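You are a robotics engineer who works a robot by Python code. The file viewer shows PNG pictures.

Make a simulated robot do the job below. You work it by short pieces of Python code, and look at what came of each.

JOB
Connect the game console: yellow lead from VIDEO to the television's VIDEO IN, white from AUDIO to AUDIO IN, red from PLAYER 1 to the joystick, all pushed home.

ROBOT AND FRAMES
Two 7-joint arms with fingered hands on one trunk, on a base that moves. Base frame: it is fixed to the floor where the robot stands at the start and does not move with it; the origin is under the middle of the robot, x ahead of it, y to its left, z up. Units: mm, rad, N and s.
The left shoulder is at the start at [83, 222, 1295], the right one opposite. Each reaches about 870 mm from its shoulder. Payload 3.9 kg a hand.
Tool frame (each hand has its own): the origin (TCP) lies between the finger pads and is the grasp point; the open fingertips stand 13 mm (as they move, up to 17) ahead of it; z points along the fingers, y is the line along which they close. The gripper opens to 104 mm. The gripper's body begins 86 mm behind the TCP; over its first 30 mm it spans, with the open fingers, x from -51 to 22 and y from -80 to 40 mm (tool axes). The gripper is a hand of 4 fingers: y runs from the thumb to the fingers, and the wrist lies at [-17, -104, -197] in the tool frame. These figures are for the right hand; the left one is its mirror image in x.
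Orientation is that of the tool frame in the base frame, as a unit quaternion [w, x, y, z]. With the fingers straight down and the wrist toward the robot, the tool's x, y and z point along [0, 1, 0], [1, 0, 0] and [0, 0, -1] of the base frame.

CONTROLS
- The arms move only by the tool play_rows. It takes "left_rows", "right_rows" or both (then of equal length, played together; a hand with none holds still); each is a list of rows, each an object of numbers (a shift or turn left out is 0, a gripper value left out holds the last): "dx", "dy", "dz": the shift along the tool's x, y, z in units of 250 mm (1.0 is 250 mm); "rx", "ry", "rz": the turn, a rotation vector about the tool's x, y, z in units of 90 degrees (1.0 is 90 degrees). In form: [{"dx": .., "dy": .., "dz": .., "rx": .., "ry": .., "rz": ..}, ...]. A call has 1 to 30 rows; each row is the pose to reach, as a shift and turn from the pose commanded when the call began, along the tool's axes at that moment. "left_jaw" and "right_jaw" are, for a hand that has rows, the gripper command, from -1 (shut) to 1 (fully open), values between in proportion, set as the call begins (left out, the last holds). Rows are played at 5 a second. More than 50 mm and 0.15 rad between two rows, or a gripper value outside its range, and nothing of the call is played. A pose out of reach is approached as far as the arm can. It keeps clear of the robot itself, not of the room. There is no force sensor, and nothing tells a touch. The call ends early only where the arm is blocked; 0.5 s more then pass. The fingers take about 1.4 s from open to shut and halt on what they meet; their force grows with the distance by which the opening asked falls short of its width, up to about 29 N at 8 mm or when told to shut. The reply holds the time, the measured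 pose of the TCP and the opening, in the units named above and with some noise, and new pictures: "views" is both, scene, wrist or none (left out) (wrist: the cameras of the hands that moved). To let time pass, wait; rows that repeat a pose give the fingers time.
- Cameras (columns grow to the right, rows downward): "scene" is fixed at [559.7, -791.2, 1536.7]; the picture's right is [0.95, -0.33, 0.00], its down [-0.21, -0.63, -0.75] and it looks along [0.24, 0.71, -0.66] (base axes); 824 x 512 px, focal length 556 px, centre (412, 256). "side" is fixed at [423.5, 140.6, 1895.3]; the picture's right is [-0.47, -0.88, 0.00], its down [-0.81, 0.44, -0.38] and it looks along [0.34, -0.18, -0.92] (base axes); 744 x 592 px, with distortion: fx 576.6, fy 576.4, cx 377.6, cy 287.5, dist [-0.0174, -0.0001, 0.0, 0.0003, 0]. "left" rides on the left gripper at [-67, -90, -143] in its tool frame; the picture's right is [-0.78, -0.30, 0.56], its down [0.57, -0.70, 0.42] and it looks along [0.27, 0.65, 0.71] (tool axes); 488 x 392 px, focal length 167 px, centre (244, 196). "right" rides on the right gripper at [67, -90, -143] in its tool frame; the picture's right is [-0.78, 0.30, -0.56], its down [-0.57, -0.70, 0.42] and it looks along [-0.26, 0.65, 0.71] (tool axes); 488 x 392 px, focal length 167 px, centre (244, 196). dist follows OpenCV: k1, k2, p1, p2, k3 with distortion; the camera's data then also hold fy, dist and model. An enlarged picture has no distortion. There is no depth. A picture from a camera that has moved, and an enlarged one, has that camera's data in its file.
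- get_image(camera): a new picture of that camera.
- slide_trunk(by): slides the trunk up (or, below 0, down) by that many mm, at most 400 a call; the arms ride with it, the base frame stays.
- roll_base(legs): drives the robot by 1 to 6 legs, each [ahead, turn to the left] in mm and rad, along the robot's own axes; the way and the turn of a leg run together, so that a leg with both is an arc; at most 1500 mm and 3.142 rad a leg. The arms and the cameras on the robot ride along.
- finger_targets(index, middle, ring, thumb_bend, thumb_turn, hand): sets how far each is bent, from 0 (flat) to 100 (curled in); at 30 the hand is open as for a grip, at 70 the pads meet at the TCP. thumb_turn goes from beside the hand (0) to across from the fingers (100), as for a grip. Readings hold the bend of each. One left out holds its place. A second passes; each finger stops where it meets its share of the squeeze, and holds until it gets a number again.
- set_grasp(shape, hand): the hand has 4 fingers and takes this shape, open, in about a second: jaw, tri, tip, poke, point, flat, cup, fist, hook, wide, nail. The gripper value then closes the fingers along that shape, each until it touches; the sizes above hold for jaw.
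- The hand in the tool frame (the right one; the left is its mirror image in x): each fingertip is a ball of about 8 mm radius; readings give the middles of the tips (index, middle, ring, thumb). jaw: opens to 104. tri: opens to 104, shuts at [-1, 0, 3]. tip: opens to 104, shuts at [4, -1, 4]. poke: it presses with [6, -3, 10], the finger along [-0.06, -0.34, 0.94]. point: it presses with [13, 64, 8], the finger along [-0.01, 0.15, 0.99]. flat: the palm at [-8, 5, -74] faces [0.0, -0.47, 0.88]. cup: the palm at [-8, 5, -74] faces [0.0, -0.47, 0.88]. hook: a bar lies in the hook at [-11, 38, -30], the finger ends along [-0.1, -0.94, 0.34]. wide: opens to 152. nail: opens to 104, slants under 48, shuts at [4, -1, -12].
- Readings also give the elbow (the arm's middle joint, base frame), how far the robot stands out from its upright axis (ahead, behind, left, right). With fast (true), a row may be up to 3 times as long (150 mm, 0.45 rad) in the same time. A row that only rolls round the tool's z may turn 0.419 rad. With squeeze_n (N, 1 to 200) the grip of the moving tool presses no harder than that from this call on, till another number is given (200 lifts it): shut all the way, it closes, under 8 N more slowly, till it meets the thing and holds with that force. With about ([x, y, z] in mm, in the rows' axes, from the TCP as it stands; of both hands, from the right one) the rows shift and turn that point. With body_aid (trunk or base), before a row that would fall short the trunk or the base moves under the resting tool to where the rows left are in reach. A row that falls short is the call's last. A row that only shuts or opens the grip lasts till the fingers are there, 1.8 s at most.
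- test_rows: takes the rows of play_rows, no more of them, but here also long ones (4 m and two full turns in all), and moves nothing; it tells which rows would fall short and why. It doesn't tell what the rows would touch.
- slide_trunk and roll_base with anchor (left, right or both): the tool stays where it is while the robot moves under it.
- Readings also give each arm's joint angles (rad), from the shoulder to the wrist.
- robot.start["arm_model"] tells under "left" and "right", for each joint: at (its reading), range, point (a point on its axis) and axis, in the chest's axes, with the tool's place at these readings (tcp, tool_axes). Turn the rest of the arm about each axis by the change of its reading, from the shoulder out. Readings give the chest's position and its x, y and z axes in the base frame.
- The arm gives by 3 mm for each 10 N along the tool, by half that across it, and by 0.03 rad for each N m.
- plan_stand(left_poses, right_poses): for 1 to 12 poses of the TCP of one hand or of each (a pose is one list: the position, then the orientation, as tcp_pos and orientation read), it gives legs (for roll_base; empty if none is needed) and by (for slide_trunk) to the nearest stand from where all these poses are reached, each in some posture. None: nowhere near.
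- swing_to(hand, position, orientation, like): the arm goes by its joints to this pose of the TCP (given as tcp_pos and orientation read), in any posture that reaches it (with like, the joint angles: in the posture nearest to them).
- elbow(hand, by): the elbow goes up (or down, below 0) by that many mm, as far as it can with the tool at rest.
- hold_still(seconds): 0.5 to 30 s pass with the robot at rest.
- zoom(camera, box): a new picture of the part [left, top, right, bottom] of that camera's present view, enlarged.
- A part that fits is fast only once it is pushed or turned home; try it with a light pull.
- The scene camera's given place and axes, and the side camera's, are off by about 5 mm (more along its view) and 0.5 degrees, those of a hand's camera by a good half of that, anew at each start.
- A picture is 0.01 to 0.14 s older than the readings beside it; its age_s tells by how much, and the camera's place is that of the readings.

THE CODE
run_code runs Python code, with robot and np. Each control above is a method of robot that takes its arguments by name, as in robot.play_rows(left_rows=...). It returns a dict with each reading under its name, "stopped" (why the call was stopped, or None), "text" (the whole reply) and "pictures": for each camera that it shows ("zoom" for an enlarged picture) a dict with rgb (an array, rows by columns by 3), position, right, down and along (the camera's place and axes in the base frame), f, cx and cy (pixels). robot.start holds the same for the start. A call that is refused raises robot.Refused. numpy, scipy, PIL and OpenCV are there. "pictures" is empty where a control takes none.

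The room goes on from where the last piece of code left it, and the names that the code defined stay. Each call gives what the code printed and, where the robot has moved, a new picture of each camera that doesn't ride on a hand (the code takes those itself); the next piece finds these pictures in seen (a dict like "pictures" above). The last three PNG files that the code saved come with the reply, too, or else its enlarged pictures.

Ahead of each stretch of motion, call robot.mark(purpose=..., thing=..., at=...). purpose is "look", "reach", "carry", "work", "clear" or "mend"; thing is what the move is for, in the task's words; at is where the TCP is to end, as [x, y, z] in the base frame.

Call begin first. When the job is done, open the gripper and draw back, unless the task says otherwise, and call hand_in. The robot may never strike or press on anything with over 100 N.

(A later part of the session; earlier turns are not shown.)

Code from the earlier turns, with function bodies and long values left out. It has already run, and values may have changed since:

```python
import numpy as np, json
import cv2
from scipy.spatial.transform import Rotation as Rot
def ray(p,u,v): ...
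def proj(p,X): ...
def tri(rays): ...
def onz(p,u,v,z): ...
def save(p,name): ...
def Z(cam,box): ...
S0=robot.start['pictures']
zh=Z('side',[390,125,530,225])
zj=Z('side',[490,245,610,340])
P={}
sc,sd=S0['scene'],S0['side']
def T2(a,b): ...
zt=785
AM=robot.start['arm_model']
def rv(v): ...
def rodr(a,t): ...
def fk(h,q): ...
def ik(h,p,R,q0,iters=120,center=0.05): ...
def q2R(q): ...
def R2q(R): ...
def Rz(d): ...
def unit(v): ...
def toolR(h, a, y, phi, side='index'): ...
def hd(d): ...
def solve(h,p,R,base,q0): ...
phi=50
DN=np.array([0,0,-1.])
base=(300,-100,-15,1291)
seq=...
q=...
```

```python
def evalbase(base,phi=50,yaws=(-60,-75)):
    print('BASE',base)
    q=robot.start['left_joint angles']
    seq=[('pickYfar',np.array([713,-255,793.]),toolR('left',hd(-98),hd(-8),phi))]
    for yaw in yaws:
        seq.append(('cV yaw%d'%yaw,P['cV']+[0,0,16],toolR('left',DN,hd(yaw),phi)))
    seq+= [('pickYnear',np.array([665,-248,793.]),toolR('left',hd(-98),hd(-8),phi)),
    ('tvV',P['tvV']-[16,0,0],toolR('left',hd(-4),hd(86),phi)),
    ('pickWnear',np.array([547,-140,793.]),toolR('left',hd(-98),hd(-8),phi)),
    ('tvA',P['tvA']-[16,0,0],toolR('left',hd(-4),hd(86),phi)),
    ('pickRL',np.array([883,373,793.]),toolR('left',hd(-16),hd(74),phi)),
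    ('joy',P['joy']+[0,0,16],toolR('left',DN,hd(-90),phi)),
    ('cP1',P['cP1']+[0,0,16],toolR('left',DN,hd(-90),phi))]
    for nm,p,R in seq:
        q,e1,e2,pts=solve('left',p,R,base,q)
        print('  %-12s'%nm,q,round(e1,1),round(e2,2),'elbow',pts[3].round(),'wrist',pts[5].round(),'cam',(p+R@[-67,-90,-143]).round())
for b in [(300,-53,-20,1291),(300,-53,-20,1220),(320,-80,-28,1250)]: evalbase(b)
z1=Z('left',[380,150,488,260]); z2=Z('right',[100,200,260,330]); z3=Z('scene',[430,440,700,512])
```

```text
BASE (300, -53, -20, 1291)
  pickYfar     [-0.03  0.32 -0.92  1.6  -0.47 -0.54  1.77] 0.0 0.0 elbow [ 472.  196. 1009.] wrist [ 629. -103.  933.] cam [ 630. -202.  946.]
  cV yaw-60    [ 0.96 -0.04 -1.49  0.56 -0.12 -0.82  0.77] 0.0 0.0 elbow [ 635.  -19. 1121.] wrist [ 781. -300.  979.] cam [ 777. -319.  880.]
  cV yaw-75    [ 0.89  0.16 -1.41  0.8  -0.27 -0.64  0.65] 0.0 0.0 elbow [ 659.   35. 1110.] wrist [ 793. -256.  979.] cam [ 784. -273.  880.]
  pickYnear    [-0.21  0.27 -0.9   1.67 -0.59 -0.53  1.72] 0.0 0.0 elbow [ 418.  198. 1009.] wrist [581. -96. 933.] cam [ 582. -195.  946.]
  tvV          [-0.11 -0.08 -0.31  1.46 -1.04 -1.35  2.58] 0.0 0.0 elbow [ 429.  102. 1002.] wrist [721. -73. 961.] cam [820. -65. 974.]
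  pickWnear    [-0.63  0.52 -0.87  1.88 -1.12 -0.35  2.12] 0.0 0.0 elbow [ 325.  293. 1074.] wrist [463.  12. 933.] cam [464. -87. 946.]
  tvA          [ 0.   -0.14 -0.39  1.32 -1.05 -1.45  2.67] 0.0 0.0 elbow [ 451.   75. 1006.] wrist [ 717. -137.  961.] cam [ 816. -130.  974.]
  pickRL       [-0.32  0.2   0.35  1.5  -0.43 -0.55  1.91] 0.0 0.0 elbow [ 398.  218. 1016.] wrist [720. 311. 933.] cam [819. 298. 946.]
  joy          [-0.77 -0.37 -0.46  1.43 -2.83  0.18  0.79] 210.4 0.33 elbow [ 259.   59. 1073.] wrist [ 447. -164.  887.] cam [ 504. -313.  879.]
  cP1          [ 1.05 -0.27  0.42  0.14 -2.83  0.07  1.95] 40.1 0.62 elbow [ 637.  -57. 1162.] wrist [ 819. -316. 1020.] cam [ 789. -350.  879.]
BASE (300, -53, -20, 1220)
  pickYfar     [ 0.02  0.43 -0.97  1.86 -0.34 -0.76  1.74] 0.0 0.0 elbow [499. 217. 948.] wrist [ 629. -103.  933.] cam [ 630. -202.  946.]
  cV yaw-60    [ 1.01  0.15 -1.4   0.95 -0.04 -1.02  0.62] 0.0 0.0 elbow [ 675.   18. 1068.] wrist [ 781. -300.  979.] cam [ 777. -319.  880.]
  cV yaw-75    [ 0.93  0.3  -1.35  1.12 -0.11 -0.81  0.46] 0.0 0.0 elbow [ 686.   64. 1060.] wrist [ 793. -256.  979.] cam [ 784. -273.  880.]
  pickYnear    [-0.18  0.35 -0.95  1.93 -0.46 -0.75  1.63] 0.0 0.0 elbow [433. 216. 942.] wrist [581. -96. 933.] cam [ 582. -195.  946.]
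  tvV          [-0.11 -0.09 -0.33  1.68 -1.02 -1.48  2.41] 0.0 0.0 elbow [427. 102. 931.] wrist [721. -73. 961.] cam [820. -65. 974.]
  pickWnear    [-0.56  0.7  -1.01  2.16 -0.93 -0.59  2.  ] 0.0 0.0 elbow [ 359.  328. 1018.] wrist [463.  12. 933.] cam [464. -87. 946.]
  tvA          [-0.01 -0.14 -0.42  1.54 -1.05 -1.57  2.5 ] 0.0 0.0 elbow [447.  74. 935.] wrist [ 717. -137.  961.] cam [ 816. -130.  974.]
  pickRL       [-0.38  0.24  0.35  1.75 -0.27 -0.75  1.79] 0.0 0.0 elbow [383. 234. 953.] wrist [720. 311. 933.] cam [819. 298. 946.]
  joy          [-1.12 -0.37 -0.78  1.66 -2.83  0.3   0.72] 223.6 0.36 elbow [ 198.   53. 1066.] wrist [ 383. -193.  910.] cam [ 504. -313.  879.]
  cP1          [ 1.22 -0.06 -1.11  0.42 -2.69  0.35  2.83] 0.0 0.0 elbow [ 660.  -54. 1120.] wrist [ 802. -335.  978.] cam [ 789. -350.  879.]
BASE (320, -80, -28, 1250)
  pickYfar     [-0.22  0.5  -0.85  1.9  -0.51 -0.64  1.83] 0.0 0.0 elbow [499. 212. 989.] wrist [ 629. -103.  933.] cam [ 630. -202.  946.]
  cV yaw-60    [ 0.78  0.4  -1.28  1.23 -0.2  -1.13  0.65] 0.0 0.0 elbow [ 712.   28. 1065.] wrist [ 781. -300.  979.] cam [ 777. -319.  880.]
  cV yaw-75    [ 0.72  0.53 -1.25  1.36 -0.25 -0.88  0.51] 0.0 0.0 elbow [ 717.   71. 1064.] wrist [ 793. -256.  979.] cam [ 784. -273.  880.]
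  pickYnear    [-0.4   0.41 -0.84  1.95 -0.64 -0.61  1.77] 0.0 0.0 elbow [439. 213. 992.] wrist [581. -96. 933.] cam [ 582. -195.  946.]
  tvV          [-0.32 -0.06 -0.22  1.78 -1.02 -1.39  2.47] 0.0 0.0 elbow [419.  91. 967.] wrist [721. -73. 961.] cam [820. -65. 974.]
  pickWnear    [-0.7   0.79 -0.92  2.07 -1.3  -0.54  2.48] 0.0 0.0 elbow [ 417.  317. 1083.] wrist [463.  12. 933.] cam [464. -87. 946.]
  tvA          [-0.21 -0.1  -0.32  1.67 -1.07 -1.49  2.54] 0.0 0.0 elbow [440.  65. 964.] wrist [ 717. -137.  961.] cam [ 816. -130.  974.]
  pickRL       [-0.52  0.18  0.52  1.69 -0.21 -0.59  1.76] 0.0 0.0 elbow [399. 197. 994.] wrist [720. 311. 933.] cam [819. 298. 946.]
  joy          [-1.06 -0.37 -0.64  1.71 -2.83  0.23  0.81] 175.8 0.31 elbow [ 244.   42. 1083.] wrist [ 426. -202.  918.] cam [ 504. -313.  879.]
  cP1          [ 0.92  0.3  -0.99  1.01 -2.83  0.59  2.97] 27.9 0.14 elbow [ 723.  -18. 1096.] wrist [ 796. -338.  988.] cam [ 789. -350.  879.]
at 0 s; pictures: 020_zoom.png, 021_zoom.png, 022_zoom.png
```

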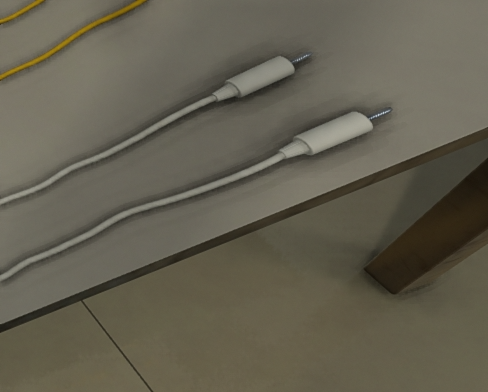

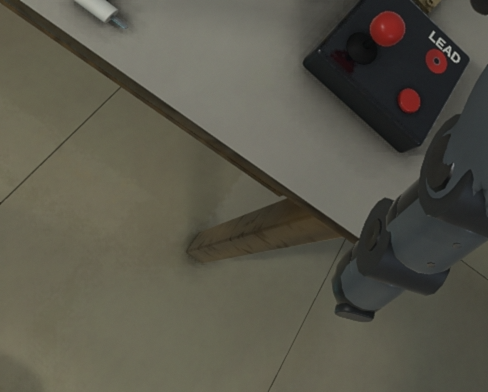

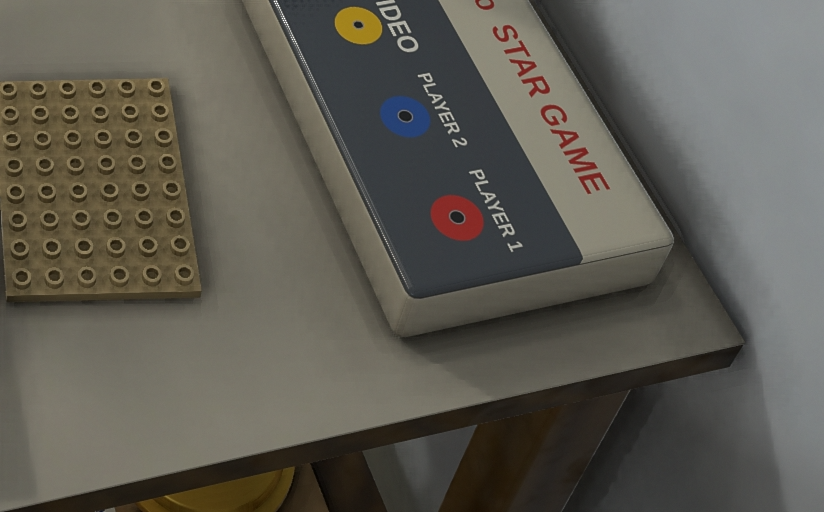

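```python
rs=[robot.get_image(camera='left') for i in range(6)]
print(rs[0].keys())
for r in rs:
    p=r['pictures']['left']; print(p['position'],repr(p['along'].tolist()),r.get('left_tcp_pos'),r.get('left_orientation'))
print(rs[0]['text'])
for zz in (0,200,400): print(onz(sc,505,505,zz))
import os; print(os.listdir('.'))
```

```text
dict_keys(['stopped', 'text', 'taken', 'pictures'])
[ 434.9   97.4 1245.6] [0.6499, 0.2647, -0.7125] None None
[ 434.9   97.4 1245.6] [0.6499, 0.2647, -0.7125] None None
[ 434.9   97.4 1245.6] [0.6499, 0.2647, -0.7125] None None
[ 434.9   97.4 1245.6] [0.6499, 0.2647, -0.7125] None None
[ 434.9   97.4 1245.6] [0.6499, 0.2647, -0.7125] None None
[ 434.9   97.4 1245.6] [0.6499, 0.2647, -0.7125] None None
taken
[1030.53 -214.29    0.  ]
[ 969.25 -289.38  200.  ]
[ 907.97 -364.46  400.  ]
['now.json', '.link', '.new', 'a.png', '.mark', 'c.png', '.shown', 'printed.txt', 'pics', 'b.png']
at 0 s; pictures: none, as the robot has not moved
```

```python
from scipy.ndimage import map_coordinates, gaussian_filter
from scipy.optimize import least_squares
def projN(p,X):
    d=np.atleast_2d(X)-p['position']; z=d@p['along']
    return np.c_[p['f']*(d@p['right'])/z+p['cx'],p['f']*(d@p['down'])/z+p['cy']]
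def raysN(p,uv):
    uv=np.atleast_2d(uv)
    d=((uv[:,0:1]-p['cx'])/p['f'])*p['right']+((uv[:,1:2]-p['cy'])/p['f'])*p['down']+p['along']
    return d/np.linalg.norm(d,axis=1,keepdims=True)
def sample(img,uv):
    return np.stack([map_coordinates(img[...,c],[uv[...,1]-0.5,uv[...,0]-0.5],order=1,mode='nearest') for c in range(3)],-1)
def basis(n):
    n=unit(n); u=unit(np.cross(n,[0,1,0.01])); return u,np.cross(n,u)
def ringfit(p,C,n,r=12.5,span=4.0,draw=None,iters=3):
    # fits the outer edge of a coloured ring lying in the plane (C,n); gives centre in that plane, radius, rms, inliers
    img=p['rgb'].astype(float); u,v=basis(n); C=np.array(C,float); H,W=img.shape[:2]
    for it in range(iters):
        th=np.linspace(0,2*np.pi,120,endpoint=False); D=np.outer(np.cos(th),u)+np.outer(np.sin(th),v)
        rr=np.linspace(r-span,r+span,81)
        X=C+D[:,None,:]*rr[None,:,None]; uv=projN(p,X.reshape(-1,3)).reshape(120,81,2); s=sample(img,uv)
        cin=np.median(s[:,:6].reshape(-1,3),0); cout=np.median(s[:,-6:].reshape(-1,3),0)
        w=(cin-cout)/((cin-cout)@(cin-cout)); t=(s-cout)@w; pts=[]
        for i in range(120):
            if uv[i,:,0].min()<1 or uv[i,:,0].max()>W-1 or uv[i,:,1].min()<1 or uv[i,:,1].max()>H-1: continue
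            if t[i,:4].mean()<0.7: continue
            k=np.argmax(t[i]<0.5)
            if k<2 or k>76 or t[i,k:].min()>0.25: continue
            x=rr[k-1]+(t[i,k-1]-0.5)/(t[i,k-1]-t[i,k])*(rr[1]-rr[0]); pts.append([x*np.cos(th[i]),x*np.sin(th[i])])
        pts=np.array(pts)
        f=lambda z:np.hypot(pts[:,0]-z[0],pts[:,1]-z[1])-z[2]
        z=least_squares(f,[0,0,r],loss='cauchy',f_scale=0.15).x
        ok=np.abs(f(z))<0.4
        E=C+np.outer(pts[ok,0],u)+np.outer(pts[ok,1],v)
        C=C+z[0]*u+z[1]*v; r=z[2]; span=max(2.0,span*0.6)
    return dict(C=C,r=r,rms=float(np.std(f(z)[ok])),n=int(ok.sum()),uv=projN(p,C)[0],edge=projN(p,E))
def zoomat(cam,X,half=None,pic=None):
    p=pic or robot.get_image(camera=cam)['pictures'][cam]
    H,W=p['rgb'].shape[:2]; u,v=proj(p,X); hw=half or W/12; hh=hw*H/W
    u=min(max(u,hw),W-hw); v=min(max(v,hh),H-hh)
    return Z(cam,[round(u-hw),round(v-hh),round(u+hw),round(v+hh)])
nTV=hd(-4); UP=-DN
NRM={k:(nTV if k.startswith('tv') else UP) for k in ['tvV','tvA','tvP','cA','cV','cP2','cP1','joy']}
ringobs=[]
for cam in ['scene','side','left','right']:
    for k in NRM:
        if cam=='left' and k=='joy': continue
        if cam=='right' and k in('cP2','cP1'): continue
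        z=zoomat(cam,P[k],pic=S0[cam])
        try:
            f=ringfit(z,P[k],NRM[k],r=13,span=8,iters=4)
            print(cam,k,f['C'],round(f['r'],2),round(f['rms'],2),f['n'])
            ringobs.append((cam,k,z,f))
        except Exception as e: print(cam,k,'fail',e)
ims=[]
for cam,k,z,f in ringobs:
    im=z['rgb'].copy()
    for e in f['edge']: cv2.circle(im,(int(e[0]),int(e[1])),0,(255,0,255),-1)
    u,v=f['uv'].astype(int); im=cv2.copyMakeBorder(im,60,60,60,60,0); ims.append(im[v:v+120,u:u+120])
while len(ims)%8: ims.append(np.zeros((120,120,3),np.uint8))
save(np.vstack([np.hstack(ims[i:i+8]) for i in range(0,len(ims),8)]),'a.png')
```

```text
scene tvV [883.15  23.17 819.59] 12.58 0.17 112
scene tvA [878.83 -40.89 818.71] 12.62 0.17 106
scene tvP [ 874.   -105.96  819.01] 12.56 0.17 109
scene cA [ 959.46 -262.63  823.82] 12.45 0.07 120
scene cV [ 953.13 -321.65  823.38] 12.46 0.06 120
scene cP2 [ 946.71 -380.6   823.09] 12.43 0.05 120
scene cP1 [ 940.36 -439.8   822.59] 12.41 0.04 120
scene joy [ 655.28 -403.12  822.14] 12.51 0.06 120
side tvV [883.03  21.55 823.68] 12.42 0.04 120
side tvA [878.71 -42.63 823.15] 12.44 0.04 120
side tvP [ 873.95 -106.71  823.31] 12.42 0.04 120
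side cA [ 961.82 -261.93  823.82] 12.42 0.04 120
side cV [ 955.44 -321.3   823.38] 12.46 0.03 120
side cP2 [ 949.13 -380.37  823.09] 12.43 0.03 120
side cP1 [ 942.8  -439.68  822.59] 12.41 0.03 120
side joy [ 657.14 -402.4   822.14] 12.44 0.09 120
left tvV [883.21  24.04 815.85] 12.57 0.04 120
left tvA [878.86 -40.46 815.9 ] 12.58 0.04 120
left tvP [ 874.09 -104.73  816.35] 12.52 0.04 120
left cA [ 957.11 -256.03  823.82] 12.38 0.06 120
left cV [ 951.46 -315.07  823.38] 12.4 0.05 120
left cP2 [ 945.63 -373.94  823.09] 12.37 0.04 120
left cP1 [ 940.01 -433.34  822.59] 12.36 0.06 120
right tvV [882.93  20.08 821.18] 8.07 0.15 9
right tvA [878.5  -45.59 810.86] 12.8 0.08 120
right tvP [ 873.65 -111.05  811.5 ] 12.75 0.06 120
right cA [ 963.37 -267.01  823.82] 11.56 0.19 18
right cV [ 958.39 -318.81  823.38] 12.63 0.23 23
right joy [ 650.31 -408.83  822.14] 12.46 0.08 120
at 0 s; pictures: a.png
```

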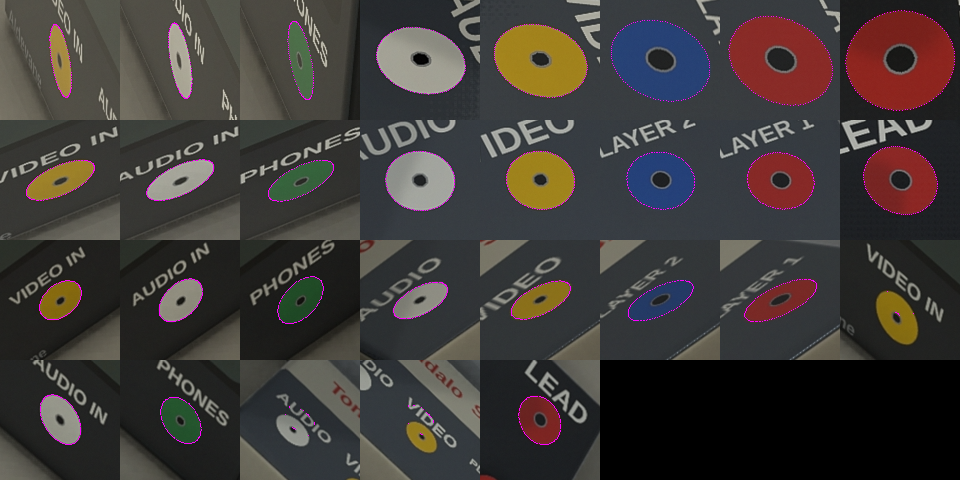

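```python
CAMT={'left':np.array([-67,-90,-143.]),'right':np.array([67,-90,-143.])}
CAMR={}
for h in ('left','right'):
    R=q2R(robot.start[h+'_orientation']); p=S0[h]
    CAMR[h]=R.T@np.c_[p['right'],p['down'],p['along']]
    print(h,R.T@(p['position']-robot.start[h+'_tcp_pos']),CAMR[h].T)
def handcam(h,p,R):
    C=R@CAMR[h]; return dict(position=p+R@CAMT[h],right=C[:,0],down=C[:,1],along=C[:,2],f=167.3,cx=244.,cy=196.)
base=(310,-62,-23,1260)
evalbase(base,yaws=(-65,))
q0=np.array(robot.start['right_joint angles'])
for campos in [(830,-580,950),(820,-620,960)]:
  for yaw in (10,30,50):
    for pitch in (0,25,45):
      for pron in (0,30):
        R=Rz(yaw)@q2R([0,.7071,.7071,0])@rv([-np.radians(pitch),0,0])@rv([0,-np.radians(pron),0])
        p=np.array(campos)-R@CAMT['right']; c=handcam('right',p,R)
        q,e1,e2,pts=solve('right',p,R,base,q0)
        if e1<1 and campos[0]==830: print(yaw,pitch,pron,'tcp',p.round(),'z',R[:,2],'uv',proj(c,P['cV']).round(),proj(c,P['tvV']).round(),q,pts[3].round(),pts[5].round())
```

```text
left [ -66.2  -90.7 -142.8] [[-0.78 -0.3   0.56]
 [ 0.57 -0.7   0.43]
 [ 0.26  0.65  0.71]]
right [  66.53  -90.41 -142.1 ] [[-0.78  0.29 -0.56]
 [-0.57 -0.7   0.42]
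 [-0.27  0.65  0.71]]
BASE (310, -62, -23, 1260)
  pickYfar     [-0.09  0.42 -0.91  1.78 -0.46 -0.64  1.78] 0.0 0.0 elbow [489. 209. 986.] wrist [ 629. -103.  933.] cam [ 630. -202.  946.]
  cV yaw-65    [ 0.87  0.25 -1.36  1.02 -0.18 -0.95  0.63] 0.0 0.0 elbow [ 686.   31. 1083.] wrist [ 784. -285.  979.] cam [ 778. -304.  880.]
  pickYnear    [-0.25  0.37 -0.91  1.84 -0.59 -0.62  1.75] 0.0 0.0 elbow [438. 213. 987.] wrist [581. -96. 933.] cam [ 582. -195.  946.]
  tvV          [-0.19 -0.07 -0.29  1.64 -1.03 -1.4   2.5 ] 0.0 0.0 elbow [425. 100. 972.] wrist [721. -73. 961.] cam [820. -65. 974.]
  pickWnear    [-0.66  0.64 -0.91  2.01 -1.15 -0.45  2.21] 0.0 0.0 elbow [ 359.  311. 1065.] wrist [463.  12. 933.] cam [464. -87. 946.]
  tvA          [-0.09 -0.12 -0.38  1.51 -1.06 -1.5   2.58] 0.0 0.0 elbow [445.  73. 973.] wrist [ 717. -137.  961.] cam [ 816. -130.  974.]
  pickRL       [-0.42  0.2   0.4   1.64 -0.32 -0.61  1.83] 0.0 0.0 elbow [394. 215. 994.] wrist [720. 311. 933.] cam [819. 298. 946.]
  joy          [-0.99 -0.37 -0.61  1.59 -2.83  0.22  0.77] 205.4 0.33 elbow [ 235.   53. 1079.] wrist [ 416. -184.  904.] cam [ 504. -313.  879.]
  cP1          [ 1.1   0.03 -1.1   0.57 -2.83  0.39  2.97] 9.5 0.04 elbow [ 681.  -51. 1135.] wrist [ 800. -338.  981.] cam [ 789. -350.  879.]
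10 25 30 tcp [ 970. -687.  906.] z [ 0.45 -0.43 -0.78] uv [-2015. -2010.] [551. 586.] [ 0.98  0.49 -1.1   0.42  0.55  0.08  0.26] [ 504. -461. 1134.] [ 788. -634. 1024.]
10 45 30 tcp [ 978. -685.  950.] z [ 0.69 -0.39 -0.61] uv [2773. 1808.] [532. 492.] [ 0.92  0.28  0.05  0.25 -0.47  0.43  0.31] [ 515. -433. 1121.] [ 766. -638. 1002.]
at 0 s; pictures: none, as the robot has not moved
```

```python
for campos in [(720,-560,950),(740,-540,960)]:
  for yaw in (0,20,40):
    for pitch in (0,25,45):
      for pron in (0,-25):
        R=Rz(yaw)@q2R([0,.7071,.7071,0])@rv([-np.radians(pitch),0,0])@rv([0,-np.radians(pron),0])
        p=np.array(campos)-R@CAMT['right']; c=handcam('right',p,R)
        q,e1,e2,pts=solve('right',p,R,base,q0)
        if e1<1: print(campos,yaw,pitch,pron,'tcp',p.round(),'z',R[:,2],'uv',proj(c,P['cV']).round(),proj(c,P['tvV']).round(),q,pts[3].round(),pts[5].round())
```

```text
(720, -560, 950) 0 0 0 tcp [ 810. -627.  807.] z [ 0.  0. -1.] uv [ 69. -36.] [-1631. -1354.] [ 0.86  0.95 -1.25  1.17  1.41 -0.45 -0.02] [ 405. -550. 1164.] [ 706. -644. 1004.]
(720, -560, 950) 0 0 -25 tcp [ 810. -560.  792.] z [ 0.    0.42 -0.91] uv [131.  90.] [-122.   34.] [ 0.71  0.72 -0.75  0.9   1.77 -0.81 -0.46] [ 420. -514. 1111.] [ 706. -659.  963.]
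(720, -560, 950) 0 25 0 tcp [ 862. -627.  858.] z [ 0.42  0.   -0.91] uv [19. 59.] [-2087. -1217.] [ 0.69  0.92 -1.16  1.06  0.24  0.14  1.03] [ 380. -544. 1131.] [ 684. -644.  992.]
(720, -560, 950) 0 25 -25 tcp [ 868. -560.  845.] z [ 0.38  0.42 -0.82] uv [115. 161.] [-147.   92.] [ 0.89  0.79 -1.61  0.76  0.5   0.66  1.31] [ 435. -523. 1138.] [ 701. -659.  956.]
(720, -560, 950) 0 45 0 tcp [ 885. -627.  913.] z [ 0.71  0.   -0.71] uv [-60. 114.] [-11572.  -5349.] [ 0.44  0.55 -0.32  0.89 -0.54  0.43  1.13] [ 379. -475. 1047.] [ 672. -644.  978.]
(720, -560, 950) 0 45 -25 tcp [ 895. -560.  902.] z [ 0.64  0.42 -0.64] uv [ 83. 212.] [-221.  127.] [ 0.7   0.63 -0.97  0.61  0.13  0.82  1.17] [ 429. -493. 1091.] [ 700. -659.  949.]
(720, -560, 950) 20 0 0 tcp [ 827. -592.  807.] z [ 0.  0. -1.] uv [181.  33.] [ -64. -223.] [ 0.84  0.8  -1.01  0.99  1.67 -0.7  -0.7 ] [ 432. -527. 1142.] [ 735. -644. 1004.]
(720, -560, 950) 20 0 -25 tcp [ 805. -529.  792.] z [-0.14  0.4  -0.91] uv [206.  95.] [65. 39.] [ 0.89  0.51 -0.61  0.48  1.73 -1.15 -0.92] [ 487. -473. 1125.] [ 740. -658.  963.]
(720, -560, 950) 20 25 0 tcp [ 876. -574.  858.] z [ 0.4   0.14 -0.91] uv [134. 115.] [-84. -61.] [ 0.96  0.87 -1.64  0.89  0.43  0.53  0.99] [ 432. -538. 1165.] [ 715. -651.  992.]
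(720, -560, 950) 20 25 -25 tcp [ 859. -510.  845.] z [ 0.22  0.53 -0.82] uv [187. 170.] [ 65. 119.] [ 1.05  0.5  -2.49  0.35  1.09  1.16  1.32] [ 490. -470. 1126.] [ 735. -658.  956.]
(720, -560, 950) 20 45 0 tcp [ 898. -567.  913.] z [ 0.66  0.24 -0.71] uv [ 86. 169.] [-165.    3.] [ 0.66  0.69 -0.87  0.75 -0.06  0.72  1.  ] [ 413. -505. 1094.] [ 703. -655.  978.]
(720, -560, 950) 40 0 0 tcp [ 832. -553.  807.] z [ 0.  0. -1.] uv [245.  84.] [147. -57.] [ 0.88  0.66 -0.87  0.82  1.73 -0.96 -1.13] [ 463. -502. 1134.] [ 763. -633. 1004.]
(720, -560, 950) 40 25 0 tcp [ 872. -520.  858.] z [ 0.32  0.27 -0.91] uv [197. 154.] [106.  56.] [ 1.01  0.7  -1.75  0.59  0.26  0.92  1.06] [ 469. -507. 1150.] [ 746. -647.  992.]
(720, -560, 950) 40 45 0 tcp [ 889. -505.  913.] z [ 0.54  0.45 -0.71] uv [158. 205.] [ 60. 115.] [ 0.9   0.63 -1.41  0.49  0.25  1.12  0.95] [ 465. -491. 1122.] [ 737. -655.  978.]
(740, -540, 960) 0 0 0 tcp [ 830. -607.  817.] z [ 0.  0. -1.] uv [72. -9.] [-1637. -1254.] [ 0.88  0.91 -1.24  1.18  1.32 -0.48  0.08] [ 415. -545. 1162.] [ 726. -624. 1014.]
(740, -540, 960) 0 0 -25 tcp [ 830. -540.  802.] z [ 0.    0.42 -0.91] uv [135. 105.] [-124.   49.] [ 0.75  0.71 -0.8   0.93  1.75 -0.78 -0.38] [ 428. -512. 1115.] [ 726. -639.  973.]
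(740, -540, 960) 0 25 0 tcp [ 882. -607.  868.] z [ 0.42  0.   -0.91] uv [16. 77.] [-2736. -1484.] [ 0.73  0.9  -1.18  1.09  0.28  0.07  1.02] [ 392. -541. 1134.] [ 704. -624. 1002.]
(740, -540, 960) 0 25 -25 tcp [ 888. -540.  855.] z [ 0.38  0.42 -0.82] uv [115. 173.] [-164.  102.] [ 0.94  0.78 -1.63  0.81  0.54  0.59  1.3 ] [ 444. -522. 1145.] [ 721. -639.  966.]
(740, -540, 960) 0 45 0 tcp [ 905. -607.  923.] z [ 0.71  0.   -0.71] uv [-72. 133.] [16683.  7395.] [ 0.47  0.53 -0.36  0.92 -0.54  0.37  1.15] [ 388. -472. 1049.] [ 692. -624.  988.]
(740, -540, 960) 0 45 -25 tcp [ 915. -540.  912.] z [ 0.64  0.42 -0.64] uv [ 79. 226.] [-259.  135.] [ 0.72  0.62 -0.98  0.66  0.14  0.75  1.17] [ 435. -491. 1094.] [ 720. -639.  959.]
(740, -540, 960) 20 0 0 tcp [ 847. -572.  817.] z [ 0.  0. -1.] uv [177.  49.] [ -78. -210.] [ 0.88  0.77 -1.04  1.    1.63 -0.69 -0.62] [ 444. -522. 1146.] [ 755. -624. 1014.]
(740, -540, 960) 20 0 -25 tcp [ 825. -509.  802.] z [-0.14  0.4  -0.91] uv [205. 108.] [61. 48.] [ 0.9   0.5  -0.66  0.55  1.75 -1.11 -0.84] [ 489. -471. 1126.] [ 760. -638.  973.]
(740, -540, 960) 20 25 0 tcp [ 896. -554.  868.] z [ 0.4   0.14 -0.91] uv [129. 126.] [-106.  -61.] [ 1.02  0.85 -1.68  0.92  0.49  0.47  0.98] [ 445. -534. 1173.] [ 735. -631. 1002.]
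(740, -540, 960) 20 25 -25 tcp [ 879. -490.  855.] z [ 0.22  0.53 -0.82] uv [186. 180.] [ 58. 124.] [ 1.06  0.49 -2.28  0.35  0.87  1.1   1.37] [ 496. -465. 1128.] [ 756. -639.  966.]
(740, -540, 960) 20 45 0 tcp [ 918. -547.  923.] z [ 0.66  0.24 -0.71] uv [ 77. 181.] [-203.   -1.] [ 0.7   0.68 -0.91  0.78 -0.03  0.66  0.99] [ 421. -503. 1098.] [ 723. -635.  988.]
(740, -540, 960) 40 0 0 tcp [ 852. -533.  817.] z [ 0.  0. -1.] uv [239.  95.] [137. -52.] [ 0.91  0.62 -0.89  0.81  1.71 -0.95 -1.08] [ 475. -494. 1138.] [ 783. -613. 1014.]
(740, -540, 960) 40 25 0 tcp [ 892. -500.  868.] z [ 0.32  0.27 -0.91] uv [191. 162.] [96. 58.] [ 1.05  0.68 -1.77  0.61  0.28  0.88  1.08] [ 480. -501. 1156.] [ 766. -627. 1002.]
(740, -540, 960) 40 45 0 tcp [ 909. -485.  923.] z [ 0.54  0.45 -0.71] uv [151. 214.] [ 48. 116.] [ 0.93  0.62 -1.42  0.53  0.26  1.06  0.96] [ 473. -488. 1127.] [ 757. -635.  988.]
at 0 s; pictures: none, as the robot has not moved
```

```python
ST={}; CMD={}; LOG=[]
def upd(r,reset=False):
    for k,v in r.items():
        if k not in('pictures','text'): ST[k]=v
    for h in('left','right'):
        if h+'_tcp_pos' in r and (reset or h not in CMD): CMD[h]=(np.array(r[h+'_tcp_pos'],float),q2R(r[h+'_orientation']))
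    LOG.append({k:v for k,v in r.items() if k!='pictures'})
    return r
def meas(h): return np.array(ST[h+'_tcp_pos'],float),q2R(ST[h+'_orientation'])
upd(robot.start,True)
robot.mark(purpose='reach',thing='yellow lead',at=[713,-255,793])
r=upd(robot.set_grasp(shape='tip',hand='left'))
print(r['text'])
z1=Z('scene',[150,10,290,120]); z2=Z('side',[250,390,370,500]); z3=Z('left',[170,140,330,320])
```

```text
time: 0.9
left_tcp_pos: [525.5, 163.6, 1102.9]
left_orientation: [0.0, 0.707, 0.707, 0.0]
left_width: 98.4
left_shape: tip
left_bend: [32.0, 90.0, 92.0, 30.0, 98.0]
left_fingertips: [[-12.2, 58.0, 3.0], [11.0, -2.6, -41.3], [30.0, -7.1, -49.1], [-0.3, -60.0, 0.8]]
left_joint angles: [0.672, 1.159, -0.705, 2.351, 0.752, -1.485, 1.182]
left_elbow: [229.0, 461.3, 1220.9]
right_tcp_pos: [470.2, -302.8, 1064.2]
right_orientation: [0.0, 0.707, 0.708, 0.0]
right_width: 103.7
right_shape: jaw
right_bend: [30.0, 30.0, 30.0, 30.0, 98.0]
right_fingertips: [[12.3, 59.0, 3.3], [-11.2, 60.0, 3.5], [-35.3, 59.2, 0.7], [0.0, -59.5, 0.1]]
right_joint angles: [0.688, 1.981, -1.07, 2.51, 0.799, -0.712, 1.285]
right_elbow: [88.5, -498.4, 1393.7]
trunk travel left (down, up): [-744.0, 196.0]
robot x, y, heading: [-2.5, 1.6, 0.001]
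stands out: [593.0, 235.0, 532.0, 573.0]
chest position: [0.6, -0.5, 1291.0]
chest axes: [[1.0, 0.0, -0.0001], [0.0, 1.0, 0.0], [0.0001, 0.0, 1.0]]
at 1 s; pictures: scene, side, 059_zoom.png, 060_zoom.png, 061_zoom.png
```

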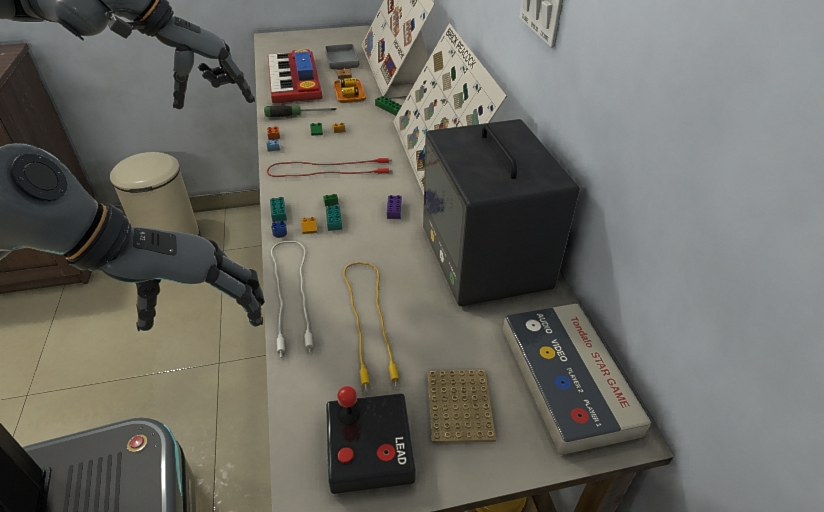

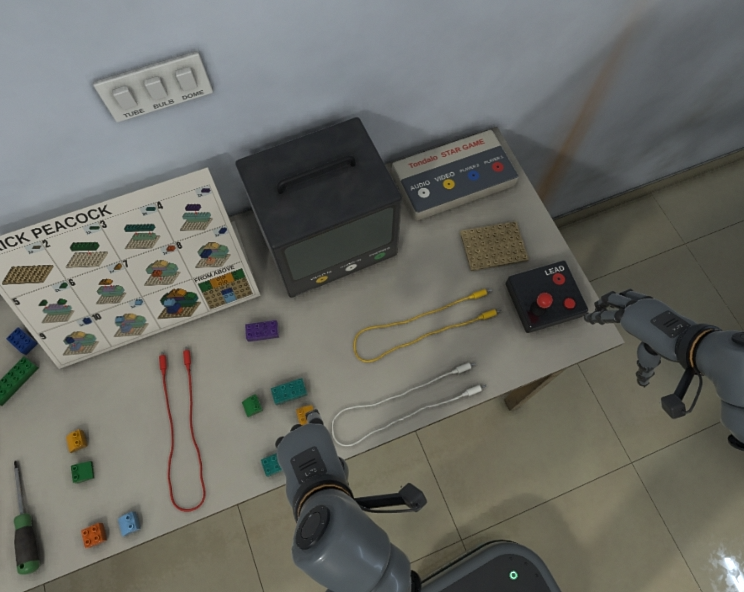

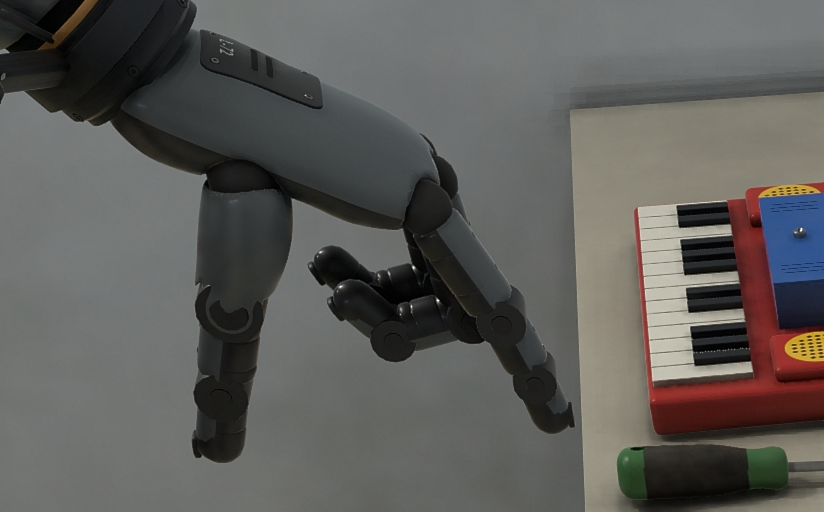

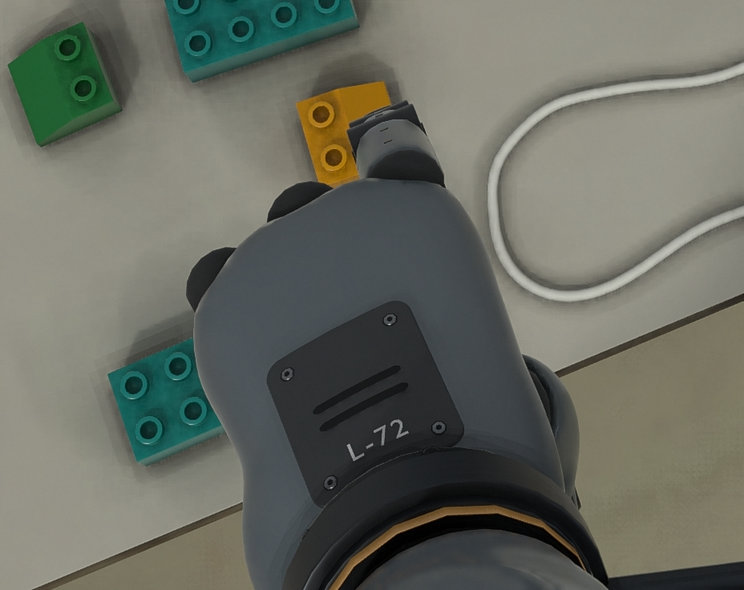

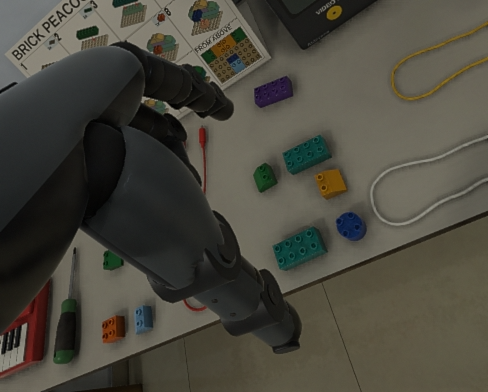

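```python
r=upd(robot.roll_base(legs=[[320,-0.40]]),True)
print(r['text'])
```

```text
time: 3.1
left_tcp_pos: [846.0, -100.2, 1103.6]
left_orientation: [0.0, 0.829, 0.559, 0.0]
left_width: 98.2
left_shape: tip
left_bend: [32.0, 93.0, 95.0, 30.0, 98.0]
left_fingertips: [[-12.2, 58.0, 3.0], [10.5, -3.3, -46.1], [29.8, -7.3, -53.7], [-0.3, -60.0, 0.8]]
left_joint angles: [0.672, 1.159, -0.705, 2.353, 0.752, -1.485, 1.182]
left_elbow: [684.4, 285.6, 1215.6]
right_tcp_pos: [618.5, -512.5, 1065.1]
right_orientation: [0.0, 0.829, 0.559, 0.0]
right_width: 103.7
right_shape: jaw
right_bend: [30.0, 30.0, 30.0, 30.0, 98.0]
right_fingertips: [[12.3, 59.0, 3.3], [-11.2, 60.0, 3.5], [-34.8, 59.8, -0.4], [0.0, -59.5, 0.1]]
right_joint angles: [0.688, 1.983, -1.07, 2.51, 0.801, -0.71, 1.285]
right_elbow: [196.0, -549.2, 1395.6]
trunk travel left (down, up): [-744.0, 196.0]
robot x, y, heading: [301.3, -60.3, -0.383]
stands out: [590.0, 238.0, 533.0, 572.0]
chest position: [296.9, -54.7, 1291.2]
chest axes: [[0.928, -0.3725, 0.0022], [0.3725, 0.928, -0.0006], [-0.0018, 0.0014, 1.0]]
at 3 s; pictures: scene, side
```

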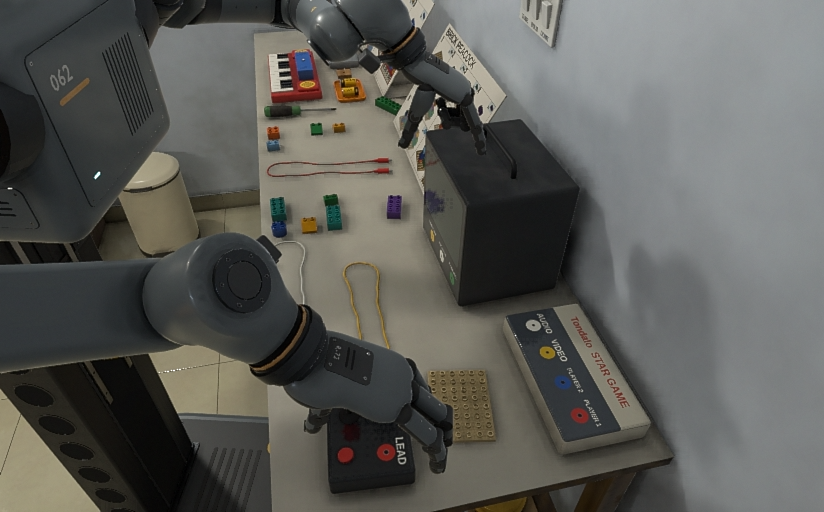

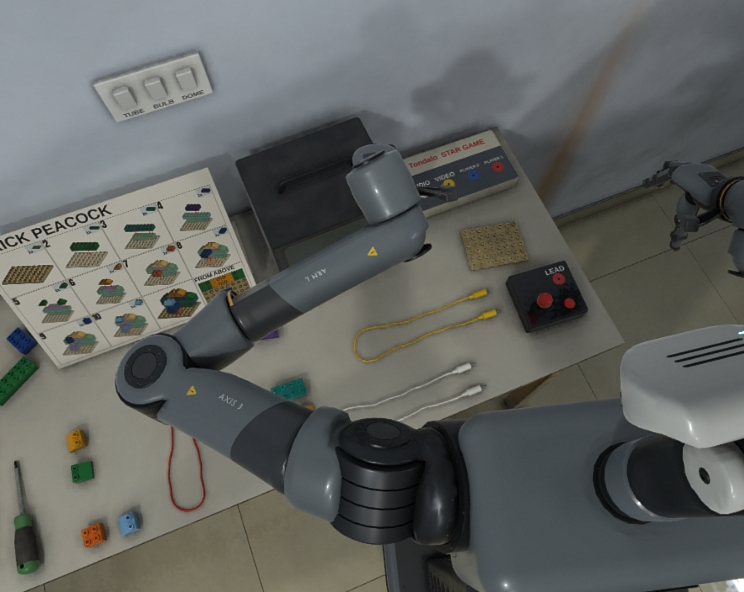

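```python
OBS=[]   # (cam, stop id, name, picture meta, uv, sigma_px)
def meta(p): return {k:v for k,v in p.items() if k!='rgb'}
for cam,k,z,f in ringobs:
    if f['n']>100: OBS.append((cam,0,k,meta(z),f['uv'],0.3))
def ringcolor(img,k):
    a=img.astype(float); r,g,b=a[...,0],a[...,1],a[...,2]; mx=a.max(-1); mn=a.min(-1)
    if k in('tvV','cV'): return (r>1.8*b)&(g>1.5*b)&(r>60)
    if k in('tvA','cA'): return (mn>110)&(mx-mn<30)
    if k=='tvP': return (g>1.5*r)&(g>1.2*b)
    if k=='cP2': return (b>1.9*r)&(b>50)
    return (r>2.2*g)&(r>50)
def seering(cam,k,pic,half=None,cor=None):
    c=cor or (lambda p:p)
    z=zoomat(cam,P[k],half=half,pic=c(pic)); zc_=c(z)
    best=None; u,v=basis(NRM[k])
    for du,dv in [(0,0),(6,0),(-6,0),(0,6),(0,-6),(6,6),(-6,6),(6,-6),(-6,-6),(12,0),(-12,0),(0,12),(0,-12)]:
        try: f=ringfit(zc_,P[k]+du*u+dv*v,NRM[k],r=12.5,span=6,iters=4)
        except Exception: continue
        if abs(f['r']-12.5)<1.2 and (best is None or f['n']>best['n']): best=f
        if best and best['n']>110: break
    return z,best
def sheet(items,name='a.png',s=80):
    ims=[]
    for z,f in items:
        im=z['rgb'].copy()
        for e in f['edge']: cv2.circle(im,(int(e[0]),int(e[1])),0,(255,0,255),-1)
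        u,v=np.clip(f['uv'].astype(int),0,[im.shape[1],im.shape[0]]); im=cv2.copyMakeBorder(im,s,s,s,s,0); ims.append(im[v:v+2*s,u:u+2*s])
    while len(ims)%6: ims.append(np.zeros((2*s,2*s,3),np.uint8))
    save(np.vstack([np.hstack(ims[i:i+6]) for i in range(0,len(ims),6)]),name)
def rings(cam,keys,stop,cor=None,minn=90):
    pic=robot.get_image(camera=cam)['pictures'][cam]; out=[]
    for k in keys:
        uv=proj(pic,P[k]); H,W=pic['rgb'].shape[:2]
        if not(5<uv[0]<W-5 and 5<uv[1]<H-5) or (P[k]-pic['position'])@pic['along']<0: continue
        z,f=seering(cam,k,pic,cor=cor)
        if f and f['n']>=minn:
            print(cam,k,f['C'],round(f['r'],2),round(f['rms'],2),f['n']); OBS.append((cam,stop,k,meta(z),f['uv'],0.3)); out.append((z,f))
    return pic,out
pl,o1=rings('left',list(NRM),1); pr,o2=rings('right',list(NRM),1)
sheet(o1+o2); save(np.hstack([pl['rgb'],pr['rgb']]),'b.png')

from scipy.interpolate import CubicSpline, PchipInterpolator
from scipy.spatial.transform import RotationSpline
def path(start,wps,n=None,vmax=44,wmax=0.13,ease=True):
    ps=np.array([start[0]]+[w[0] for w in wps],float); Rs=Rot.from_matrix(np.array([start[1]]+[w[1] for w in wps]))
    seg=np.maximum(np.linalg.norm(np.diff(ps,axis=0),axis=1)/vmax,(Rs[:-1].inv()*Rs[1:]).magnitude()/wmax)+1e-6
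    t=np.r_[0,np.cumsum(seg)]
    fp=PchipInterpolator(t,ps); fr=RotationSpline(t,Rs)
    def gen(n):
        s=np.arange(0,n+1)/n
        if ease: s=0.55*s+0.45*(3*s**2-2*s**3)
        return fp(s*t[-1]),fr(s*t[-1])
    m=n or max(1,int(np.ceil(t[-1])))
    while True:
        p,R=gen(m)
        if np.linalg.norm(np.diff(p,axis=0),axis=1).max()<=min(49,vmax*1.12) and (R[:-1].inv()*R[1:]).magnitude().max()<=min(0.147,wmax*1.12): break
        m+=1
    return [(p[i],R[i].as_matrix()) for i in range(1,m+1)]
def torows(start,poses):
    p0,R0=start; rows=[]
    for p,R in poses:
        d=R0.T@(p-p0)/250; w=Rot.from_matrix(R0.T@R).as_rotvec()/(np.pi/2)
        rows.append(dict(zip(['dx','dy','dz','rx','ry','rz'],[round(float(x),6) for x in np.r_[d,w]])))
    return rows
def play(left=None,right=None,test=False,**kw):
    a={}; L={h:list(x) for h,x in(('left',left),('right',right)) if x is not None}
    n=max(len(x) for x in L.values())
    for h in L: L[h]+= [L[h][-1]]*(n-len(L[h])); a[h+'_rows']=torows(CMD[h],L[h])
    if test: return robot.test_rows(**a)['text']
    r=robot.play_rows(**a,**kw); upd(r)
    for h in L:
        CMD[h]=L[h][-1]; p,R=meas(h)
        print(h,'t',r['time'],'rows',n,'pos',p,'err',p-CMD[h][0],'rot err',np.degrees(Rot.from_matrix(R@CMD[h][1].T).as_rotvec()),'w',r[h+'_width'],'q',r[h+'_joint angles'])
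    if r['stopped']:
        print('STOPPED',r['stopped']); print(r['text'])
        for h in L: CMD[h]=meas(h)
    return r
PHI=57
PIN={'left':np.array([-4,-1,4.]),'right':np.array([4,-1,4.])}
def pose_at(h,X,R,pt=None): return (np.array(X,float)-R@(PIN[h] if pt is None else pt),R)
Rpick=toolR('left',hd(-98.3),hd(-8.3),PHI)
aY=hd(-98.3); gY=P['Yfar_tip']-aY*26; gY[2]=792.5
pre=pose_at('left',gY+[0,0,45],Rpick)
Robs=Rz(18)@q2R([0,.7071,.7071,0])@rv([-np.radians(30),0,0]); obsR=(np.array([735,-555,965])-Robs@CAMT['right'],Robs)
print(pre[0],obsR[0])
mid=(np.array([760,-200,990.]),Rot.from_matrix([CMD['left'][1],Rpick]).mean().as_matrix())
Lp=path(CMD['left'],[mid,pre],n=14); Rp=path(CMD['right'],[obsR],n=12)
print(len(Lp),len(Rp),np.array([p for p,R in Lp]).round())
print(play(Lp,Rp,test=True))
```

```text
code12:23: RuntimeWarning: invalid value encountered in divide
  w=(cin-cout)/((cin-cout)@(cin-cout)); t=(s-cout)@w; pts=[]
left tvA [878.62 -43.83 821.45] 12.41 0.1 120
left tvP [ 873.9  -107.48  823.04] 12.3 0.09 120
left cA [ 961.68 -260.37  823.82] 12.39 0.04 120
left cV [ 955.85 -319.34  823.38] 12.4 0.03 120
left cP2 [ 949.84 -378.1   823.09] 12.4 0.03 120
left cP1 [ 943.91 -437.39  822.59] 12.38 0.03 120
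right cA [ 953.15 -267.34  823.82] 12.39 0.05 120
right cV [ 947.48 -326.19  823.38] 12.42 0.04 120
right cP2 [ 941.79 -384.99  823.09] 12.38 0.04 120
right cP1 [ 936.05 -444.18  822.59] 12.39 0.03 120
right joy [ 651.46 -409.57  822.14] 12.49 0.06 120
[ 714.54 -250.66  838.68] [ 897.83 -572.54  886.16]
14 12 [[ 837. -111. 1095.]
 [ 825. -124. 1084.]
 [ 813. -139. 1070.]
 [ 799. -155. 1054.]
 [ 786. -171. 1036.]
 [ 773. -185. 1015.]
 [ 761. -198.  993.]
 [ 751. -210.  970.]
 [ 742. -221.  945.]
 [ 734. -230.  921.]
 [ 727. -237.  897.]
 [ 721. -243.  874.]
 [ 717. -248.  855.]
 [ 715. -251.  839.]]
every row is in reach
left fingertips at the last pose, as now bent (base frame): [[772.0, -272.0, 842.0], [718.0, -218.0, 871.0], [717.0, -197.0, 867.0], [657.0, -244.0, 838.0]]
right fingertips at the last pose, as now bent (base frame): [[946.0, -545.0, 912.0], [955.0, -566.0, 912.0], [961.0, -590.0, 915.0], [851.0, -589.0, 854.0]]
at 3 s; pictures: scene, side, a.png, b.png
```

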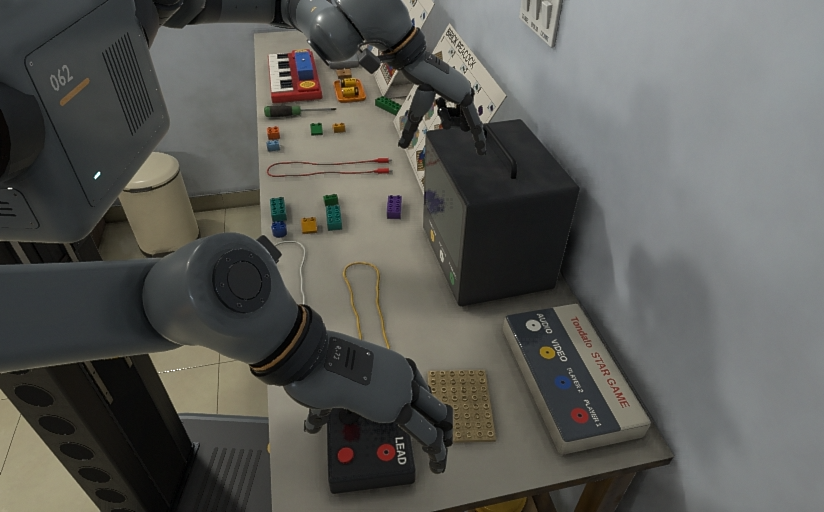

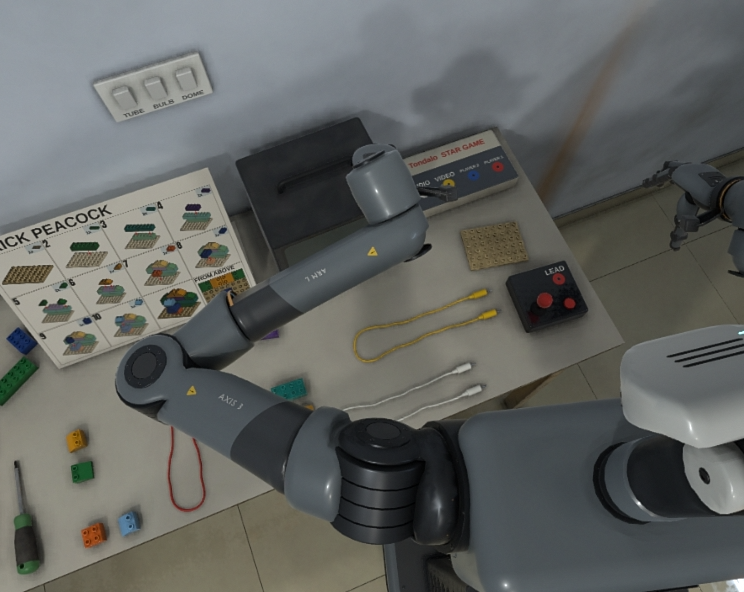

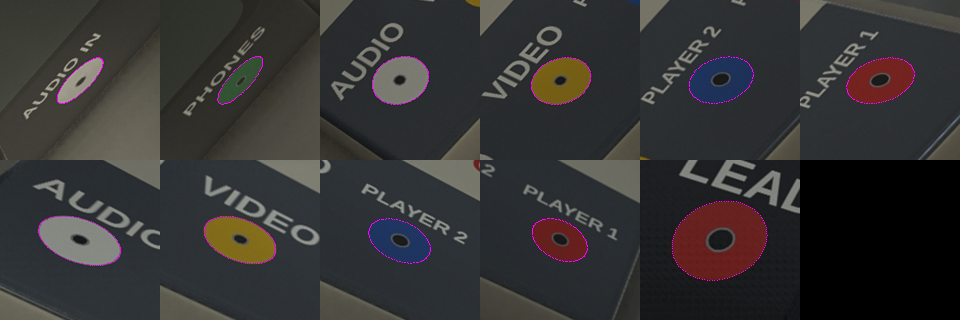

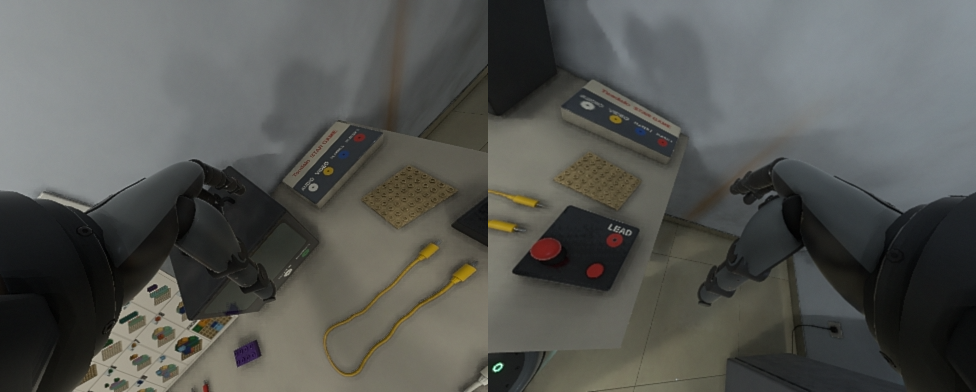

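```python
r=play(Lp,Rp,left_jaw=-0.42)
print(r['left_fingertips'],r['left_bend'],r['left_elbow'],r['right_elbow'],r['chest position'])
pl,o1=rings('left',list(NRM),2); pr,o2=rings('right',list(NRM),2)
zl=zoomat('left',gY+[0,0,20],half=45,pic=pl); zs=zoomat('scene',gY+[0,0,25]); 
save(np.hstack([pl['rgb'],pr['rgb']]),'a.png'); save(zl,'b.png'); save(zs,'c.png')
```

```text
left t 6.3 rows 14 pos [ 716.1 -250.6  839.5] err [1.56 0.06 0.82] rot err [-0.05 -0.11  0.21] w 27.3 q [0.216, 0.593, -1.162, 1.841, -0.335, -0.874, 1.972]
right t 6.3 rows 14 pos [ 900.7 -569.5  885.8] err [ 2.87  3.04 -0.36] rot err [ 0.08 -0.11  0.29] w 103.7 q [0.958, 0.737, -1.665, 0.686, 0.609, 0.611, 0.894]
[[-8.8, 21.5, 4.2], [10.3, -4.0, -46.3], [29.8, -7.3, -53.7], [-0.3, -23.4, 3.9]] [59.0, 93.0, 95.0, 60.0, 100.0] [569.4, 222.6, 1044.4] [454.4, -507.2, 1173.8] [298.6, -57.9, 1291.3]
left cA [ 951.8  -262.56  823.82] 12.08 0.05 120
left cV [ 946.79 -320.35  823.38] 12.15 0.05 120
left cP2 [ 941.36 -378.08  823.09] 12.14 0.05 120
left cP1 [ 936.26 -436.5   822.59] 12.14 0.06 120
left joy [ 656.99 -401.72  822.14] 12.17 0.05 120
right cV [ 946.79 -336.9   823.38] 12.0 0.07 120
right cP2 [ 941.6  -393.42  823.09] 12.04 0.06 120
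right cP1 [ 936.49 -450.56  822.59] 12.07 0.05 120
at 6 s; pictures: scene, side, a.png, b.png, c.png
```

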